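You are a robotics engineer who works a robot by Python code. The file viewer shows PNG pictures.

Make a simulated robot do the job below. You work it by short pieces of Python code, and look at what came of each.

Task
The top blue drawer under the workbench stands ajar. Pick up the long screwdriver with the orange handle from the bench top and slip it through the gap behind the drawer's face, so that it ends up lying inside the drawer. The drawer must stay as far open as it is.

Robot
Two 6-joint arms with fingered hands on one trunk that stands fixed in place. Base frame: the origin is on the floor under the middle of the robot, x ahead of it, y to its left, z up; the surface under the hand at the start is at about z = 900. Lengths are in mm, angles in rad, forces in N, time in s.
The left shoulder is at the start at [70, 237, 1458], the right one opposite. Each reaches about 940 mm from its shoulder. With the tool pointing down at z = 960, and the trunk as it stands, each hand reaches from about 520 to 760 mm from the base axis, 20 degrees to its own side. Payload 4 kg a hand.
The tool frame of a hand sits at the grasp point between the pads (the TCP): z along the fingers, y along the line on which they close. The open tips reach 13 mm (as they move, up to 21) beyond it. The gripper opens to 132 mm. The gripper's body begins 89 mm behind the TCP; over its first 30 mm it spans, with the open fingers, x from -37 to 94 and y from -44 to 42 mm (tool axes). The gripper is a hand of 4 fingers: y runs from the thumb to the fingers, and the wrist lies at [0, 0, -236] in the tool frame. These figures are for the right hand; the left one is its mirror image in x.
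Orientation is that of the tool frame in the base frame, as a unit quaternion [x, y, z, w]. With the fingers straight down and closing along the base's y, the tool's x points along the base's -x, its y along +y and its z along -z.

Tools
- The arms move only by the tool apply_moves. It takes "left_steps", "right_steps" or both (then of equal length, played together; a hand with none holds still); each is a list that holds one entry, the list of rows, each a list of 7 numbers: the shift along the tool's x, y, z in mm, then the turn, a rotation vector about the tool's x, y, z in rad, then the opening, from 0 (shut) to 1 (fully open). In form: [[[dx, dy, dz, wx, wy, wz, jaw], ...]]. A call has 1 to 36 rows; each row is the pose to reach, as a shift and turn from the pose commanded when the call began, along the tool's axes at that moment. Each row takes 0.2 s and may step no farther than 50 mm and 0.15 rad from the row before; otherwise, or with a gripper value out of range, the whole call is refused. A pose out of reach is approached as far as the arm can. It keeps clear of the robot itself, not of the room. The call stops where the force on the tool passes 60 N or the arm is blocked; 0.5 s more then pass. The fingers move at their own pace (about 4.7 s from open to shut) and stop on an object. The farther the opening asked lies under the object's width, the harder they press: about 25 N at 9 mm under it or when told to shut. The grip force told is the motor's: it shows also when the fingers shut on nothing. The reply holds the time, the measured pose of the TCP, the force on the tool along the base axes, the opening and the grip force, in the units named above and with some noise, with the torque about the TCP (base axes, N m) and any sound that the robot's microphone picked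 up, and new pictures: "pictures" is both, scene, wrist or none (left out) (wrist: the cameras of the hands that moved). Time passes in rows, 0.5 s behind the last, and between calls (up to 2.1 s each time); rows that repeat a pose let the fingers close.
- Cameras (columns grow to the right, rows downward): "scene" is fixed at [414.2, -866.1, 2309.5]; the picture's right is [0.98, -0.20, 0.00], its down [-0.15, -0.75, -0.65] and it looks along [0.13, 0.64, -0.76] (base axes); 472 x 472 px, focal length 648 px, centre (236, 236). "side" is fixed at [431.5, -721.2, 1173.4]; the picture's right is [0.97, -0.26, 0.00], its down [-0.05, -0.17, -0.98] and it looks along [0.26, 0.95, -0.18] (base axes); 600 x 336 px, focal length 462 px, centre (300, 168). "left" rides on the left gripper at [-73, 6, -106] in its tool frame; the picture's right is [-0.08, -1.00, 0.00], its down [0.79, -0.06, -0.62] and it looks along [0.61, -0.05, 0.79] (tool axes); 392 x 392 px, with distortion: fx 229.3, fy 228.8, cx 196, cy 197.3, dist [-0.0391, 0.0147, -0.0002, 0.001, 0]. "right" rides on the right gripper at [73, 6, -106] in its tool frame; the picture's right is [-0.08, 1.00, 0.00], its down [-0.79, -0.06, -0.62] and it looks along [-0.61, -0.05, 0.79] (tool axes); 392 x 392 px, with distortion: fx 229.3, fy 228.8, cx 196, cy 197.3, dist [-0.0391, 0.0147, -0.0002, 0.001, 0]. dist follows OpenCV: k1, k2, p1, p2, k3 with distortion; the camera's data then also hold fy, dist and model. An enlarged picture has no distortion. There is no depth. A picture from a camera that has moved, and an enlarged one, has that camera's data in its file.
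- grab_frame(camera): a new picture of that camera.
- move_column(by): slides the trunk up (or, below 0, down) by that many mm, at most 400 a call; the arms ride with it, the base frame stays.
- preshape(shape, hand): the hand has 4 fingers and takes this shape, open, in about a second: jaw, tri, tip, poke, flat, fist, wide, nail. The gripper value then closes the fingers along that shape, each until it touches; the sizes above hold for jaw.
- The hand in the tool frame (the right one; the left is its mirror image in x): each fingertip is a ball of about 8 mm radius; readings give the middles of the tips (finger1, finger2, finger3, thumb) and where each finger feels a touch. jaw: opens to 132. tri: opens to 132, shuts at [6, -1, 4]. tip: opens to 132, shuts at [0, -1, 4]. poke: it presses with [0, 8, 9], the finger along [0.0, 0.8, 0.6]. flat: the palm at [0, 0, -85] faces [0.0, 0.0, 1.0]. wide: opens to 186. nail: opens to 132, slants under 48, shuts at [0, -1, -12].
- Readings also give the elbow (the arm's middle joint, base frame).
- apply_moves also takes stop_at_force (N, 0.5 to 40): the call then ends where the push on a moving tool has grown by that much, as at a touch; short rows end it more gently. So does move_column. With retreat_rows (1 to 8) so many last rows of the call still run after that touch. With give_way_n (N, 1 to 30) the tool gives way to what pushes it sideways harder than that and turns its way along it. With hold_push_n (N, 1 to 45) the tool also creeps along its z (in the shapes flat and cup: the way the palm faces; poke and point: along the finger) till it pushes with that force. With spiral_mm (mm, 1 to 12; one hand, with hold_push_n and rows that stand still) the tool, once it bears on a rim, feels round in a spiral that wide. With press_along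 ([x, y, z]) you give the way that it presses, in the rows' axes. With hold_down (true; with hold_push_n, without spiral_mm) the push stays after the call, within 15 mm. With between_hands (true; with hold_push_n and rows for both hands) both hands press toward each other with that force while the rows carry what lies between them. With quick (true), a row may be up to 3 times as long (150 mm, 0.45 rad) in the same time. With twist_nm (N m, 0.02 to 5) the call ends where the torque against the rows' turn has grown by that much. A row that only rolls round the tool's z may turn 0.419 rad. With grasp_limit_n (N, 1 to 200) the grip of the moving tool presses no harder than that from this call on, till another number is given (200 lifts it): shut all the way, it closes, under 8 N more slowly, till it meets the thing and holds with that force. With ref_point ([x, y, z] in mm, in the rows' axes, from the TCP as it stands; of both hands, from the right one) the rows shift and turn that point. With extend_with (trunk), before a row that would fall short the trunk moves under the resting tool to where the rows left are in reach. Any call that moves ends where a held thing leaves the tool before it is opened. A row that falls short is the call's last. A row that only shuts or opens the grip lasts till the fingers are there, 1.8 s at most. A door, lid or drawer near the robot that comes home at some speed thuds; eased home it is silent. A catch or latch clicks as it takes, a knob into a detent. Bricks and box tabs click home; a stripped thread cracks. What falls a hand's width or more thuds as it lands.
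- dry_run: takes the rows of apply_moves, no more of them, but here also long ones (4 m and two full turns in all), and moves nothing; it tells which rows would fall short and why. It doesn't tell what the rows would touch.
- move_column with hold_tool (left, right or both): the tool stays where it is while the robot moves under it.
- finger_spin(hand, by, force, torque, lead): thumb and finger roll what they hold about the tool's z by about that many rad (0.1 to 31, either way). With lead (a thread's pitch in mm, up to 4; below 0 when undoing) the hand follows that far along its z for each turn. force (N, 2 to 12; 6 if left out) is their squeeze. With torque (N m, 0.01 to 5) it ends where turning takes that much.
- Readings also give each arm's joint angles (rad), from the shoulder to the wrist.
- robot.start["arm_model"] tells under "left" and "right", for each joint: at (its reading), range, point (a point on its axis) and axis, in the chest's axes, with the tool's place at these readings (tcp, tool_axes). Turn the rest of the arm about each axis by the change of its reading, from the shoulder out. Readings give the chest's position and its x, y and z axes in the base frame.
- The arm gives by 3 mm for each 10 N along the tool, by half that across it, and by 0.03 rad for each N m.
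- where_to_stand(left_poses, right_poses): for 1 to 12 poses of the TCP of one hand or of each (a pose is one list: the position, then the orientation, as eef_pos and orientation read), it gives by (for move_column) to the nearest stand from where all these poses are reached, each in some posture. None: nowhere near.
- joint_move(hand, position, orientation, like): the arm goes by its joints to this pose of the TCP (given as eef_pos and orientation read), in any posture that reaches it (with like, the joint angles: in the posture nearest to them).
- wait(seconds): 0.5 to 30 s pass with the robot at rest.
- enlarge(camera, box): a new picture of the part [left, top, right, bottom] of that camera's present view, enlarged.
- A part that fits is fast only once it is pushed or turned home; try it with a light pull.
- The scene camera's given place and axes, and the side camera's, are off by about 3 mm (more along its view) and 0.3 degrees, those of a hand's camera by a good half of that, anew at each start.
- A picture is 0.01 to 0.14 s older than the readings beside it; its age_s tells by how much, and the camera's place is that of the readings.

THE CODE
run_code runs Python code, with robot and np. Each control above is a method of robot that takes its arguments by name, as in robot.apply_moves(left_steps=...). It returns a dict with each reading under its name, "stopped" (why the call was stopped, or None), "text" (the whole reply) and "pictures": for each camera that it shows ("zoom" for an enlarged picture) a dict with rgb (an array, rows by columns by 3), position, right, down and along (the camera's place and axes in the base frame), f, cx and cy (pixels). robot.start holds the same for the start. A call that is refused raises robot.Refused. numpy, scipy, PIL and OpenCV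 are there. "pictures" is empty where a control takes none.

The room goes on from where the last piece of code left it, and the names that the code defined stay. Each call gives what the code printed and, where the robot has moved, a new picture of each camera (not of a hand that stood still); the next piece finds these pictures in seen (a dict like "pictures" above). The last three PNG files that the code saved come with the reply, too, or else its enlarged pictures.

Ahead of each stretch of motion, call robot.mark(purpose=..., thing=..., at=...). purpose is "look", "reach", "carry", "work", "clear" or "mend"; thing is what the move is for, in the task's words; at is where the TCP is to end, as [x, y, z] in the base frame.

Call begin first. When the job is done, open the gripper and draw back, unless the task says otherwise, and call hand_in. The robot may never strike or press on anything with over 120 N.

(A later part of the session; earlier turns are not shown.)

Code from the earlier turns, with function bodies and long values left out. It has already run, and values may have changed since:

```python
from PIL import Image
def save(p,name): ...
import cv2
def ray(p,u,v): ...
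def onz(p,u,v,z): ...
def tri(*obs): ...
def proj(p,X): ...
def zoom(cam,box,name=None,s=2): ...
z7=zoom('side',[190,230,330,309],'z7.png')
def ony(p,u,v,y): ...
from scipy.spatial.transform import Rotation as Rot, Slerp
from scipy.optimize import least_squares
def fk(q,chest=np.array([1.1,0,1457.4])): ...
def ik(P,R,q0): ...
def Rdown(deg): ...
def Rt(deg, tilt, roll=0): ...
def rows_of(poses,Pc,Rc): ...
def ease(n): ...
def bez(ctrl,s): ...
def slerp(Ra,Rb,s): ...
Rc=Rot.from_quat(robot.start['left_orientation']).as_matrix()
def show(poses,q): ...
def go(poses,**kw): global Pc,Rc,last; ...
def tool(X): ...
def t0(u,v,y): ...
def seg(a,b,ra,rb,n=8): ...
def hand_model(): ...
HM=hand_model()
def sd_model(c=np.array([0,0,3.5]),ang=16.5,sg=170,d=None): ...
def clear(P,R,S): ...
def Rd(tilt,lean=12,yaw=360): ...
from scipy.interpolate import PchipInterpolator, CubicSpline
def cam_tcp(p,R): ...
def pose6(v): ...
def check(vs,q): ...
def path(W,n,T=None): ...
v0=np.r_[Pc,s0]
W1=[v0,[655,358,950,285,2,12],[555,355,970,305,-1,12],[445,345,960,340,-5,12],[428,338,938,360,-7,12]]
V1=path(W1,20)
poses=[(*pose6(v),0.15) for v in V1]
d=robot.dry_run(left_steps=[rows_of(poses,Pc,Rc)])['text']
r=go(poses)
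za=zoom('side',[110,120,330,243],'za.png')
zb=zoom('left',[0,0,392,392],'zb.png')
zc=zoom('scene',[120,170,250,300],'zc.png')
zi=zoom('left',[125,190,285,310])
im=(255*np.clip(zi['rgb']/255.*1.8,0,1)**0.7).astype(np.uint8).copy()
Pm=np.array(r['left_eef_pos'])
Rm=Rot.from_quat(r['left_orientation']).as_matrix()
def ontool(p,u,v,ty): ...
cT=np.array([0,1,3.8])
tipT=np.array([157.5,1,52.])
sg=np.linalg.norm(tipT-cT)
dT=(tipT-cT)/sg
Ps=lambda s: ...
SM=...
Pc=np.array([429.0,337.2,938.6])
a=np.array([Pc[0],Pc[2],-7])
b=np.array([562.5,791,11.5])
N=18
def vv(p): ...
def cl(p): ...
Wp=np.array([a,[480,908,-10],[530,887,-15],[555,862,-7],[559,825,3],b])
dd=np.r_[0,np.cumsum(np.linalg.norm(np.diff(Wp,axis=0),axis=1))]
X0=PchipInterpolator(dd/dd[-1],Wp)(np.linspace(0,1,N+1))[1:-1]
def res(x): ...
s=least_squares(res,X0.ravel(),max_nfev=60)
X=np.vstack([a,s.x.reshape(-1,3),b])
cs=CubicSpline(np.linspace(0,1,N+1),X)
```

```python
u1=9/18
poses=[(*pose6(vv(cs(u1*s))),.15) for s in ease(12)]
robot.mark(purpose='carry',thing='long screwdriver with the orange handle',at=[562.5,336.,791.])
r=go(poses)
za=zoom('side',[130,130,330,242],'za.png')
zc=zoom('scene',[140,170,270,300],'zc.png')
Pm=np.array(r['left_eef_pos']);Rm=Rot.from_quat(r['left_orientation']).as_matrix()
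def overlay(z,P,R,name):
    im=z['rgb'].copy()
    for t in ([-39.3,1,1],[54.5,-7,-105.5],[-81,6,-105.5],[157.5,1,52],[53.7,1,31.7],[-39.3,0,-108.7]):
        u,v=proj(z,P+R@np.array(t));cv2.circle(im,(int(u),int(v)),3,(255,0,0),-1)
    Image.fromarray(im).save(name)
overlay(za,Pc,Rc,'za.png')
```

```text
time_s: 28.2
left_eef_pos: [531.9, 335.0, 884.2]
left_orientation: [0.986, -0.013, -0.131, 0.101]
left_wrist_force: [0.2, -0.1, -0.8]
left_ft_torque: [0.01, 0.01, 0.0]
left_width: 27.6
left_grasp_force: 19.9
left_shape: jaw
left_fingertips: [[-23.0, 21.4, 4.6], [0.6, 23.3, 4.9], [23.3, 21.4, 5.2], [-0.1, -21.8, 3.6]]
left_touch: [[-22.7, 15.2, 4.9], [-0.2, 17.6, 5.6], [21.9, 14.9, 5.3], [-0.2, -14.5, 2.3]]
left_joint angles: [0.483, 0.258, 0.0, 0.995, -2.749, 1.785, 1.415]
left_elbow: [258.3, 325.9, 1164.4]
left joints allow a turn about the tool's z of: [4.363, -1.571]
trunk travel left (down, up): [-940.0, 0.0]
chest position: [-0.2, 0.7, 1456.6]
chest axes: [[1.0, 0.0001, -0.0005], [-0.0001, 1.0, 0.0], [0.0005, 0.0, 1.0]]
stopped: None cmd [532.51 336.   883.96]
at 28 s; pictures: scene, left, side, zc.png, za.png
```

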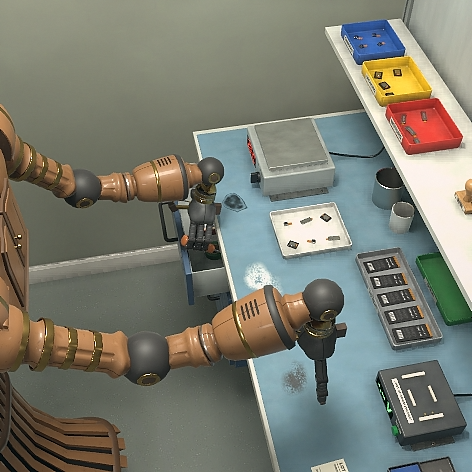

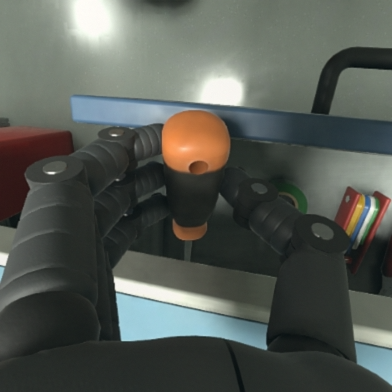

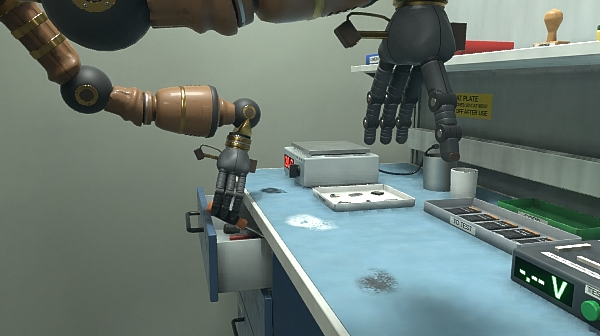

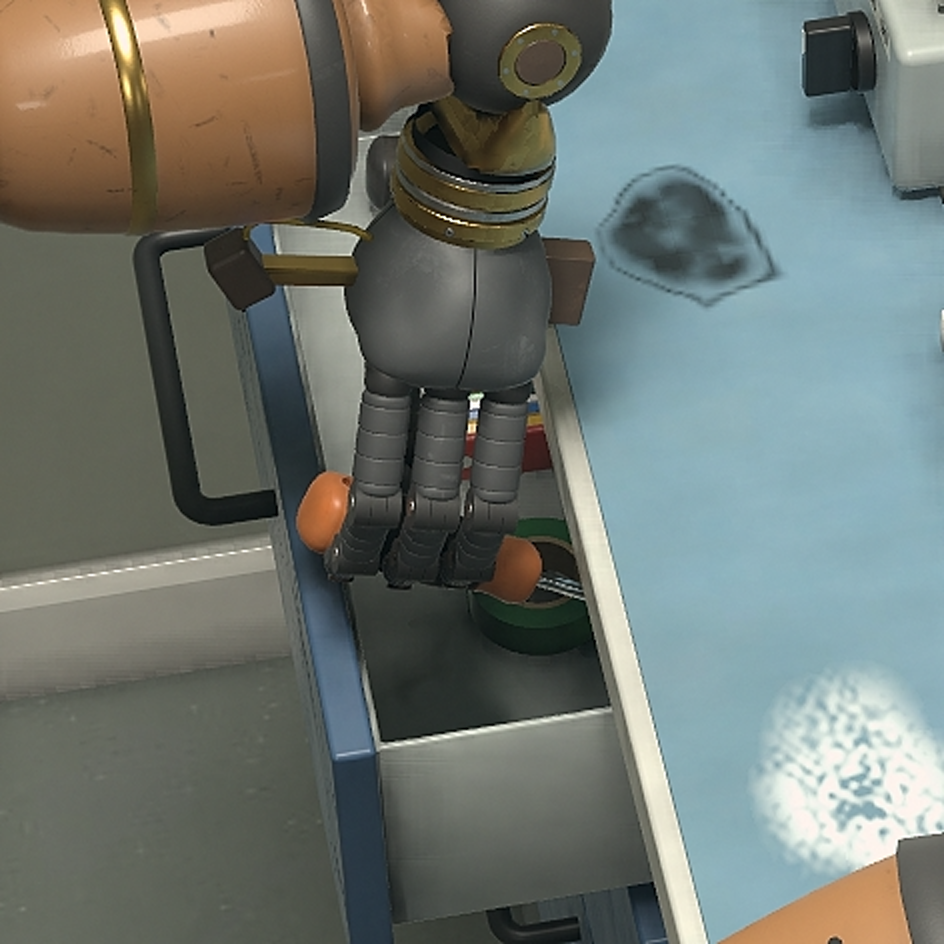

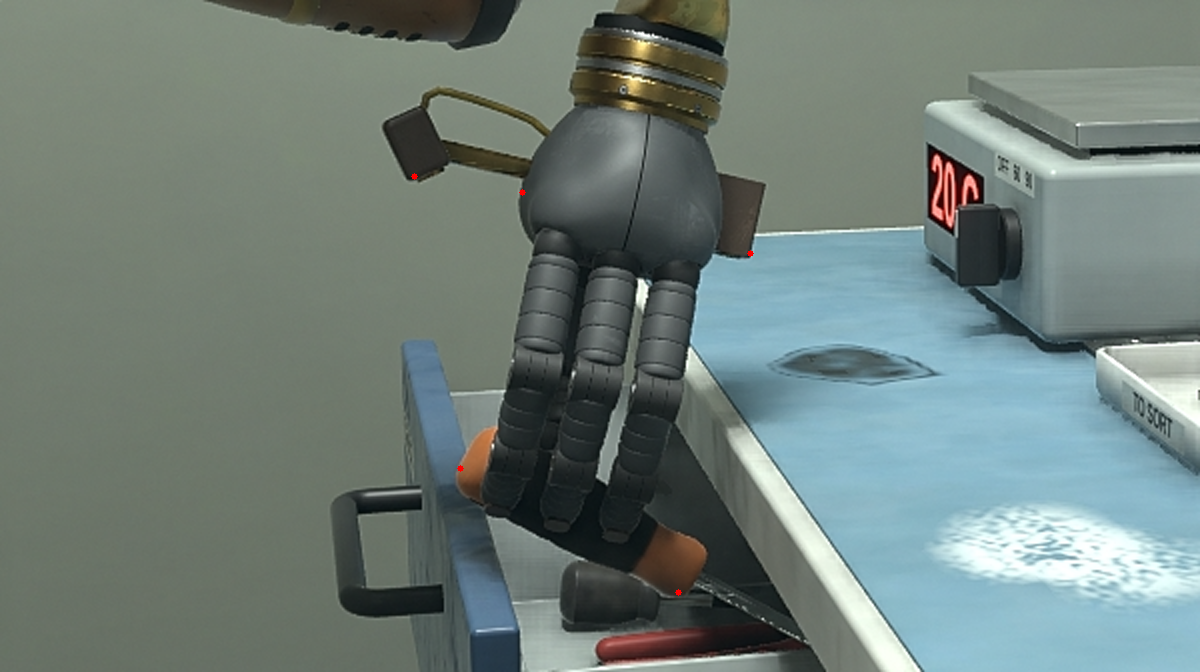

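```python
Pc=Pc+[-0.7,-0.5,0]
poses=[(*pose6(vv(cs(u1+(1-u1)*s))),.15) for s in np.linspace(0,1,15)[1:]]
robot.mark(purpose='carry',thing='long screwdriver with the orange handle',at=[562.5,336.,791.])
r=go(poses,stop_at_force=4)
za=zoom('side',[130,150,330,262],'za.png')
zc=zoom('scene',[140,170,270,300],'zc.png')
zb=zoom('left',[0,0,392,392],'zb.png')
overlay(za,Pc,Rc,'za.png')
```

```text
time_s: 32.9
left_eef_pos: [562.9, 336.5, 791.5]
left_orientation: [0.989, 0.009, 0.1, 0.104]
left_wrist_force: [-0.7, -0.3, -0.8]
left_ft_torque: [-0.01, 0.0, -0.03]
left_width: 27.6
left_grasp_force: 19.8
left_shape: jaw
left_fingertips: [[-23.0, 21.4, 4.6], [0.6, 23.3, 4.9], [23.3, 21.4, 5.2], [-0.1, -21.8, 3.6]]
left_touch: [[-22.7, 15.0, 5.3], [0.0, 16.2, 5.6], [21.2, 15.4, 6.4], [-0.3, -14.7, 1.8]]
left_joint angles: [0.284, 0.265, 0.0, 1.011, -2.623, 1.15, 1.36]
left_elbow: [197.5, 329.6, 1132.1]
left joints allow a turn about the tool's z of: [4.363, -1.571]
trunk travel left (down, up): [-940.0, 0.0]
chest position: [-0.2, 0.7, 1456.6]
chest axes: [[1.0, 0.0001, -0.0005], [-0.0001, 1.0, 0.0], [0.0005, 0.0, 1.0]]
stopped: None cmd [562.5 336.  791. ]
at 33 s; pictures: scene, left, side, zc.png, zb.png, za.png
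```

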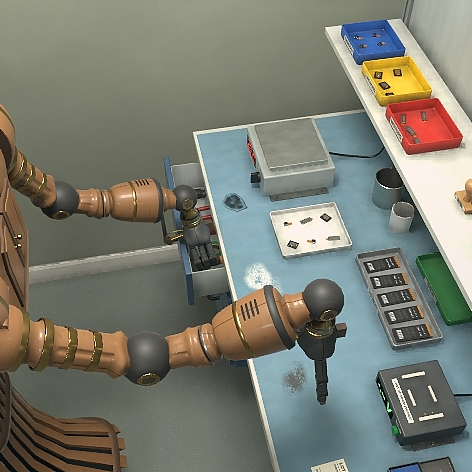

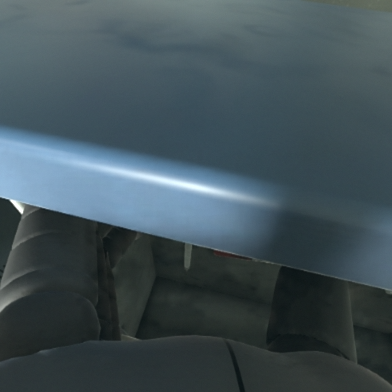

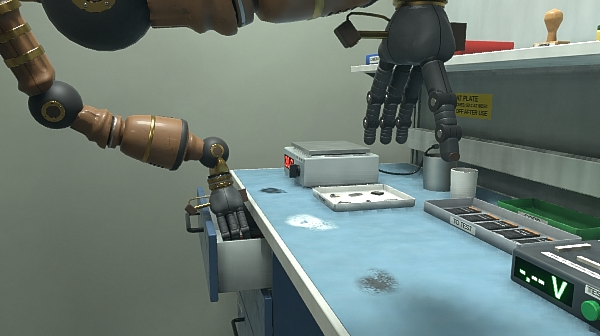

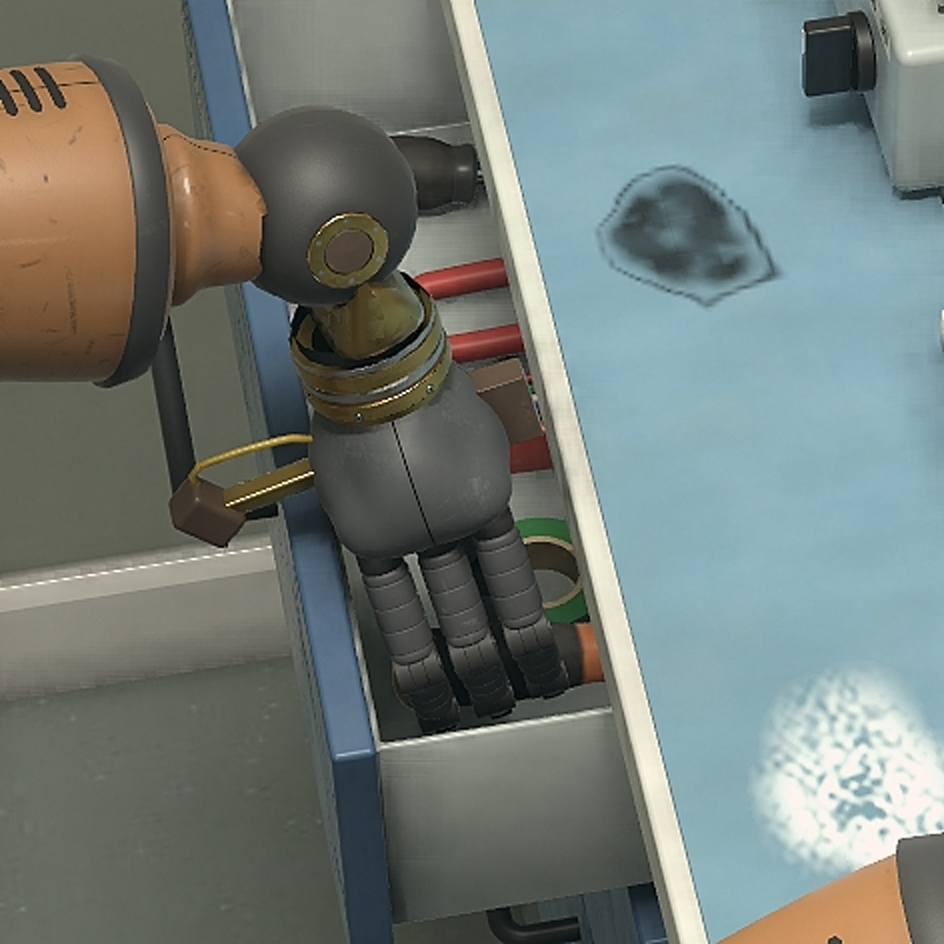

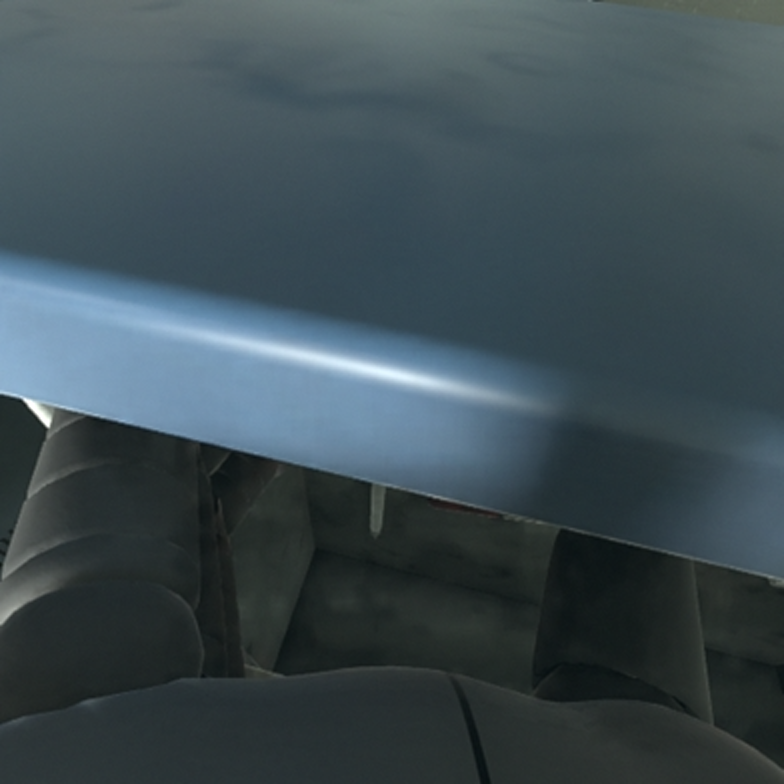

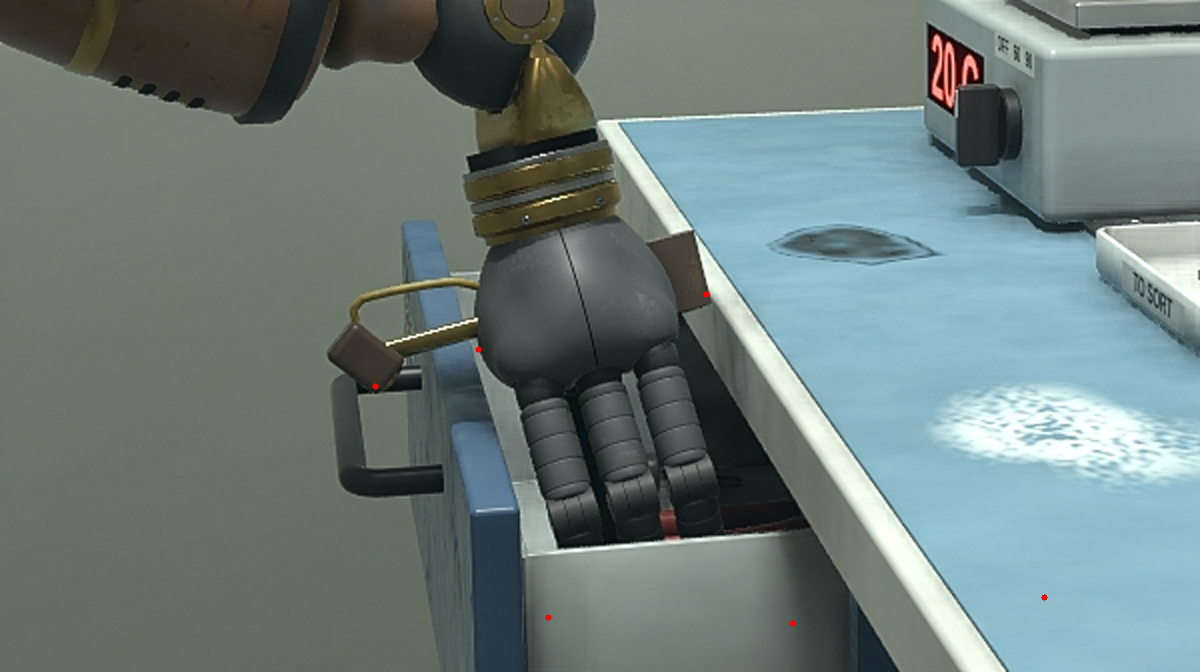

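```python
Pe=np.array([548.,338,975]);Re=pose6([0,0,0,360,4,12])[1]
ret=[(bez([Pc,Pc+[-8,0,50],Pe+[8,0,-70],Pe],s),slerp(Rc,Re,s),0.36+0.3*max(0,(s-.6)/.4)) for s in ease(14)]
cls=[round(min(clear(p,R,HM).values()),1) for p,R,j in ret];print(cls);assert min(cls)>5
d=robot.dry_run(left_steps=[rows_of(ret,Pc,Rc)])['text'];assert 'every row' in d
robot.mark(purpose='clear',thing='long screwdriver with the orange handle',at=[float(x) for x in Pe])
r=go([(Pc,Rc,0.36)])
if r['left_width']>42 and r['left_grasp_force']<2:
    r=go(ret)
za=zoom('side',[175,160,345,320],'za.png')
zc=zoom('scene',[150,150,310,310],'zc.png')
zb=zoom('left',[0,0,392,392],'zb.png')
```

```text
[6.5, 8.7, 10.2, 11.8, 12.8, 12.4, 13.3, 14.4, 23.3, 38.5, 53.1, 64.7, 72.1, 74.7]
time_s: 34.1
left_eef_pos: [561.8, 337.7, 790.5]
left_orientation: [0.989, 0.009, 0.102, 0.103]
left_wrist_force: [-0.8, -0.4, -0.3]
left_mean force: [-0.1, -0.18, -0.49]
left_ft_torque: [0.0, 0.01, -0.01]
left_width: 47.2
left_grasp_force: 0.0
left_shape: jaw
left_fingertips: [[-22.9, 30.4, 5.9], [-0.2, 32.6, 5.0], [22.9, 31.8, 4.9], [-0.9, -33.3, 2.9]]
left_joint angles: [0.283, 0.265, 0.0, 1.012, -2.623, 1.148, 1.36]
left_elbow: [193.5, 330.5, 1135.3]
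left joints allow a turn about the tool's z of: [4.363, -1.571]
trunk travel left (down, up): [-940.0, 0.0]
chest position: [-0.3, 0.7, 1456.6]
chest axes: [[1.0, 0.0001, -0.0004], [-0.0001, 1.0, 0.0], [0.0004, 0.0, 1.0]]
stopped: None cmd [562.5 336.  791. ]
time_s: 37.4
left_eef_pos: [548.3, 338.3, 974.9]
left_orientation: [0.994, 0.003, 0.036, 0.104]
left_wrist_force: [0.1, -0.1, -0.3]
left_ft_torque: [-0.01, -0.03, 0.04]
left_width: 83.7
left_grasp_force: 0.0
left_shape: jaw
left_fingertips: [[-22.8, 51.0, 5.0], [-0.2, 51.0, 6.4], [23.8, 51.3, 5.3], [-0.2, -52.8, 4.3]]
left_joint angles: [0.283, 0.386, 0.0, 1.545, -2.548, 1.752, 1.613]
left_elbow: [195.5, 371.7, 1145.1]
left joints allow a turn about the tool's z of: [4.538, -1.396]
trunk travel left (down, up): [-940.0, 0.0]
chest position: [-0.4, 0.9, 1456.6]
chest axes: [[1.0, 0.0001, -0.0004], [-0.0001, 1.0, -0.0001], [0.0004, 0.0001, 1.0]]
stopped: None cmd [548. 338. 975.]
at 37 s; pictures: scene, left, side, za.png, zc.png, zb.png
```

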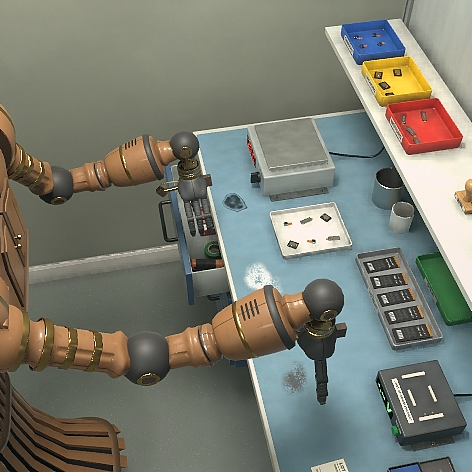

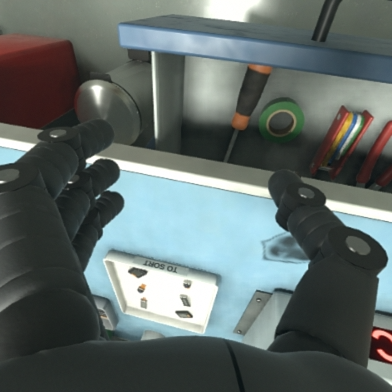

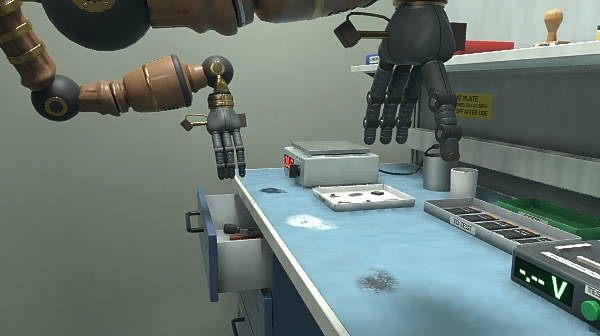

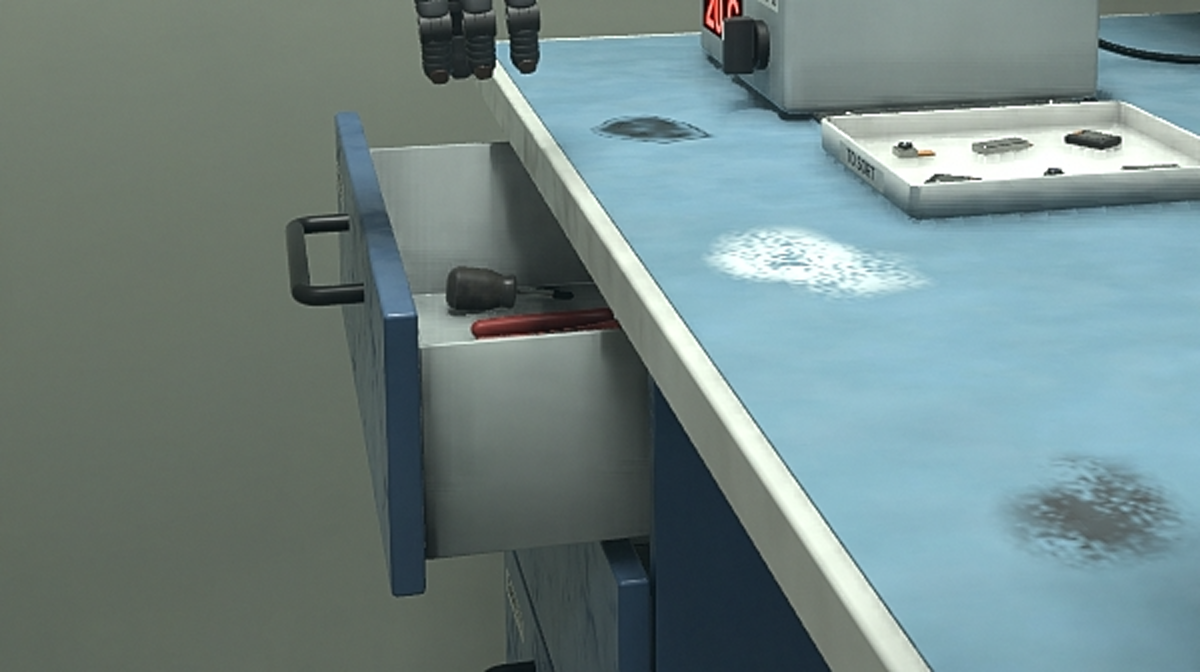

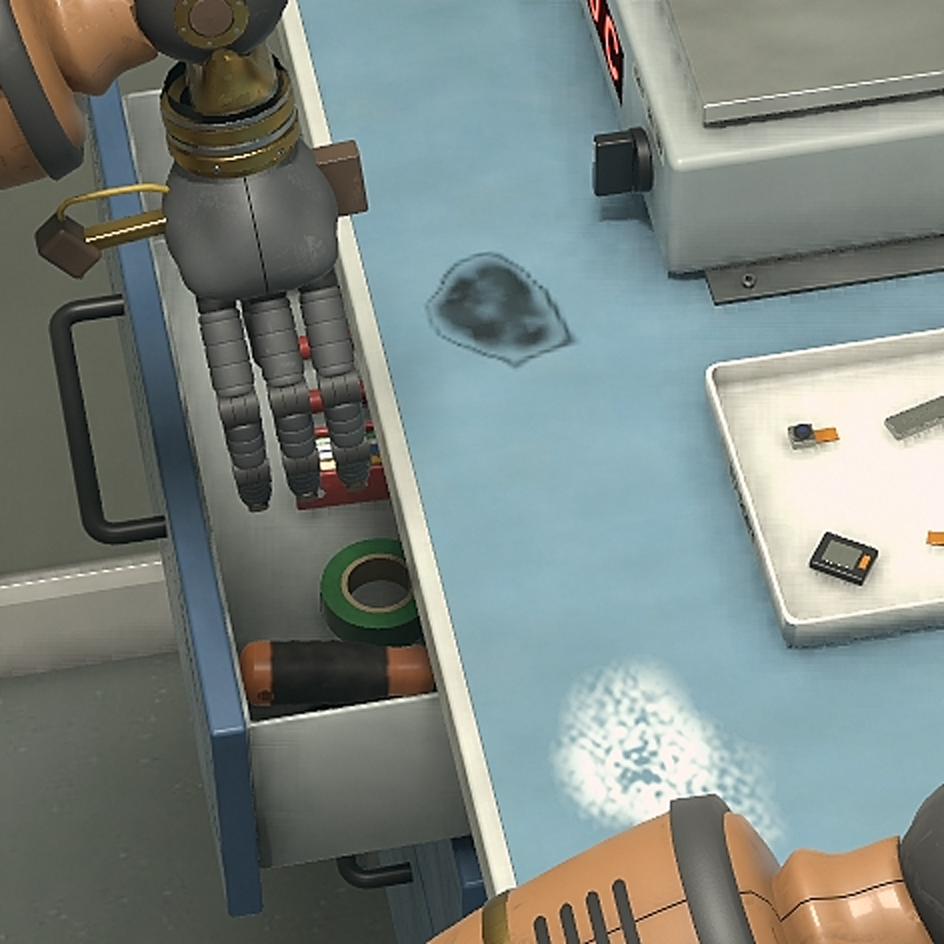

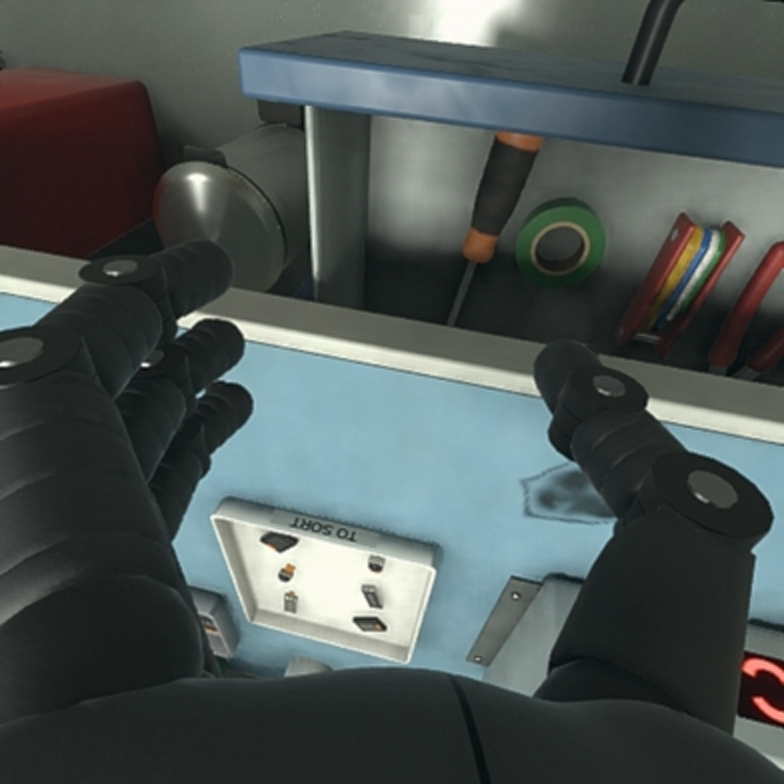

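```python
n7=zoom('side',[190,230,330,309],'n7.png')
g=lambda z,b:cv2.cvtColor(np.asarray(z['rgb']).astype(np.uint8),cv2.COLOR_RGB2GRAY)[b[1]:b[3],b[0]:b[2]].astype(np.float32)
def shift(A,B,b,m=20):
    t=cv2.matchTemplate(g(B,[b[0]-m,b[1]-m,b[2]+m,b[3]+m]),g(A,b),cv2.TM_CCOEFF_NORMED);_,v,_,l=cv2.minMaxLoc(t);return l[0]-m,l[1]-m,round(v,3)
print('drawer face shift px',shift(z7,n7,[110,380,300,630]),'mm/px',round(1020/n7['f'],2))
nc=zoom('scene',[150,150,310,310],'nc.png')
print('screwdriver shift px',shift(zc,nc,[240,640,430,710]))
print('collar',tri((nc,410,670),(zb,481,245)),'belly',tri((nc,330,673),(zb,500,190)))
```

```text
drawer face shift px (0, 0, 0.998) mm/px 0.26
screwdriver shift px (0, 0, 1.0)
collar (array([610.5, 360. , 722.6]), [2.2, 2.2]) belly (array([568.4, 365.5, 722.9]), [1.6, 1.6])
at 37 s; pictures: n7.png, nc.png
```

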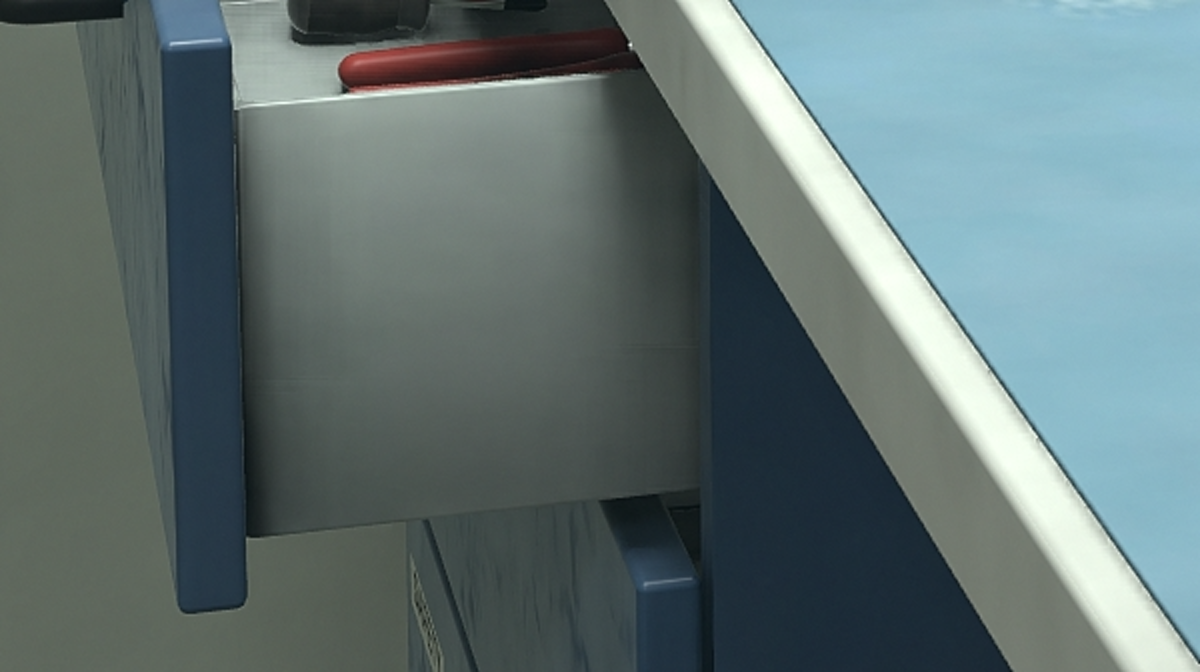

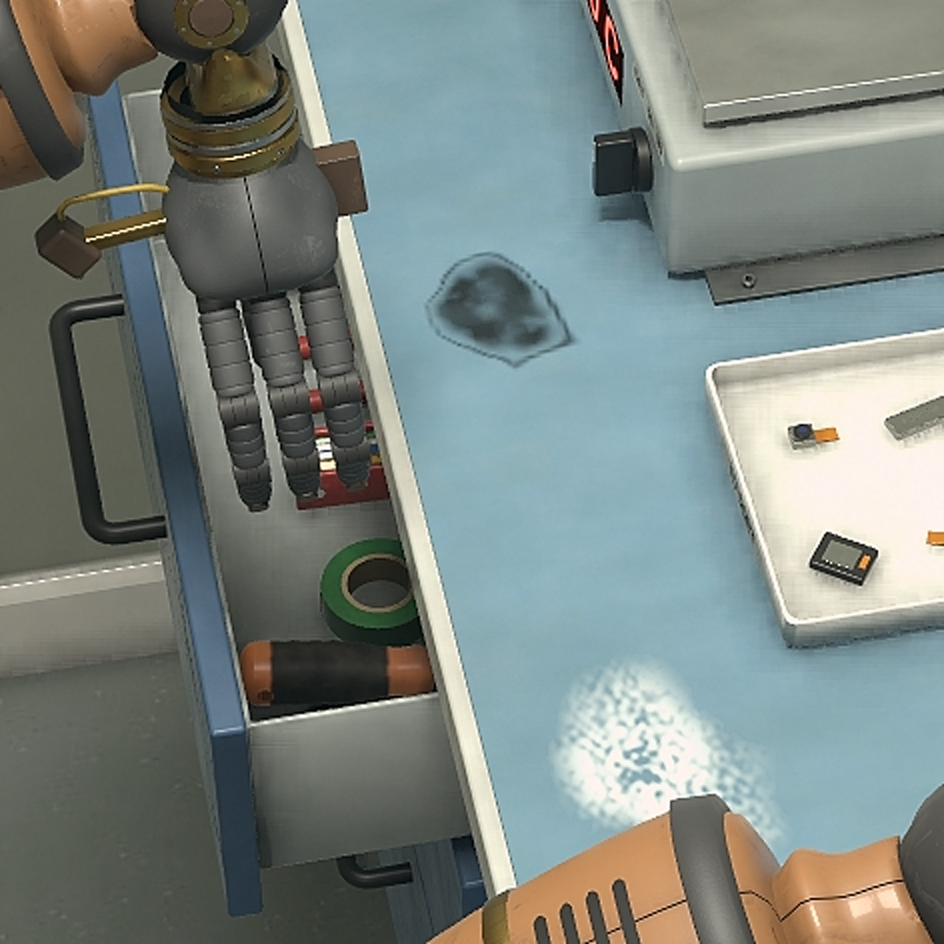

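Request:
hand_in()

```text
Handed in.
```

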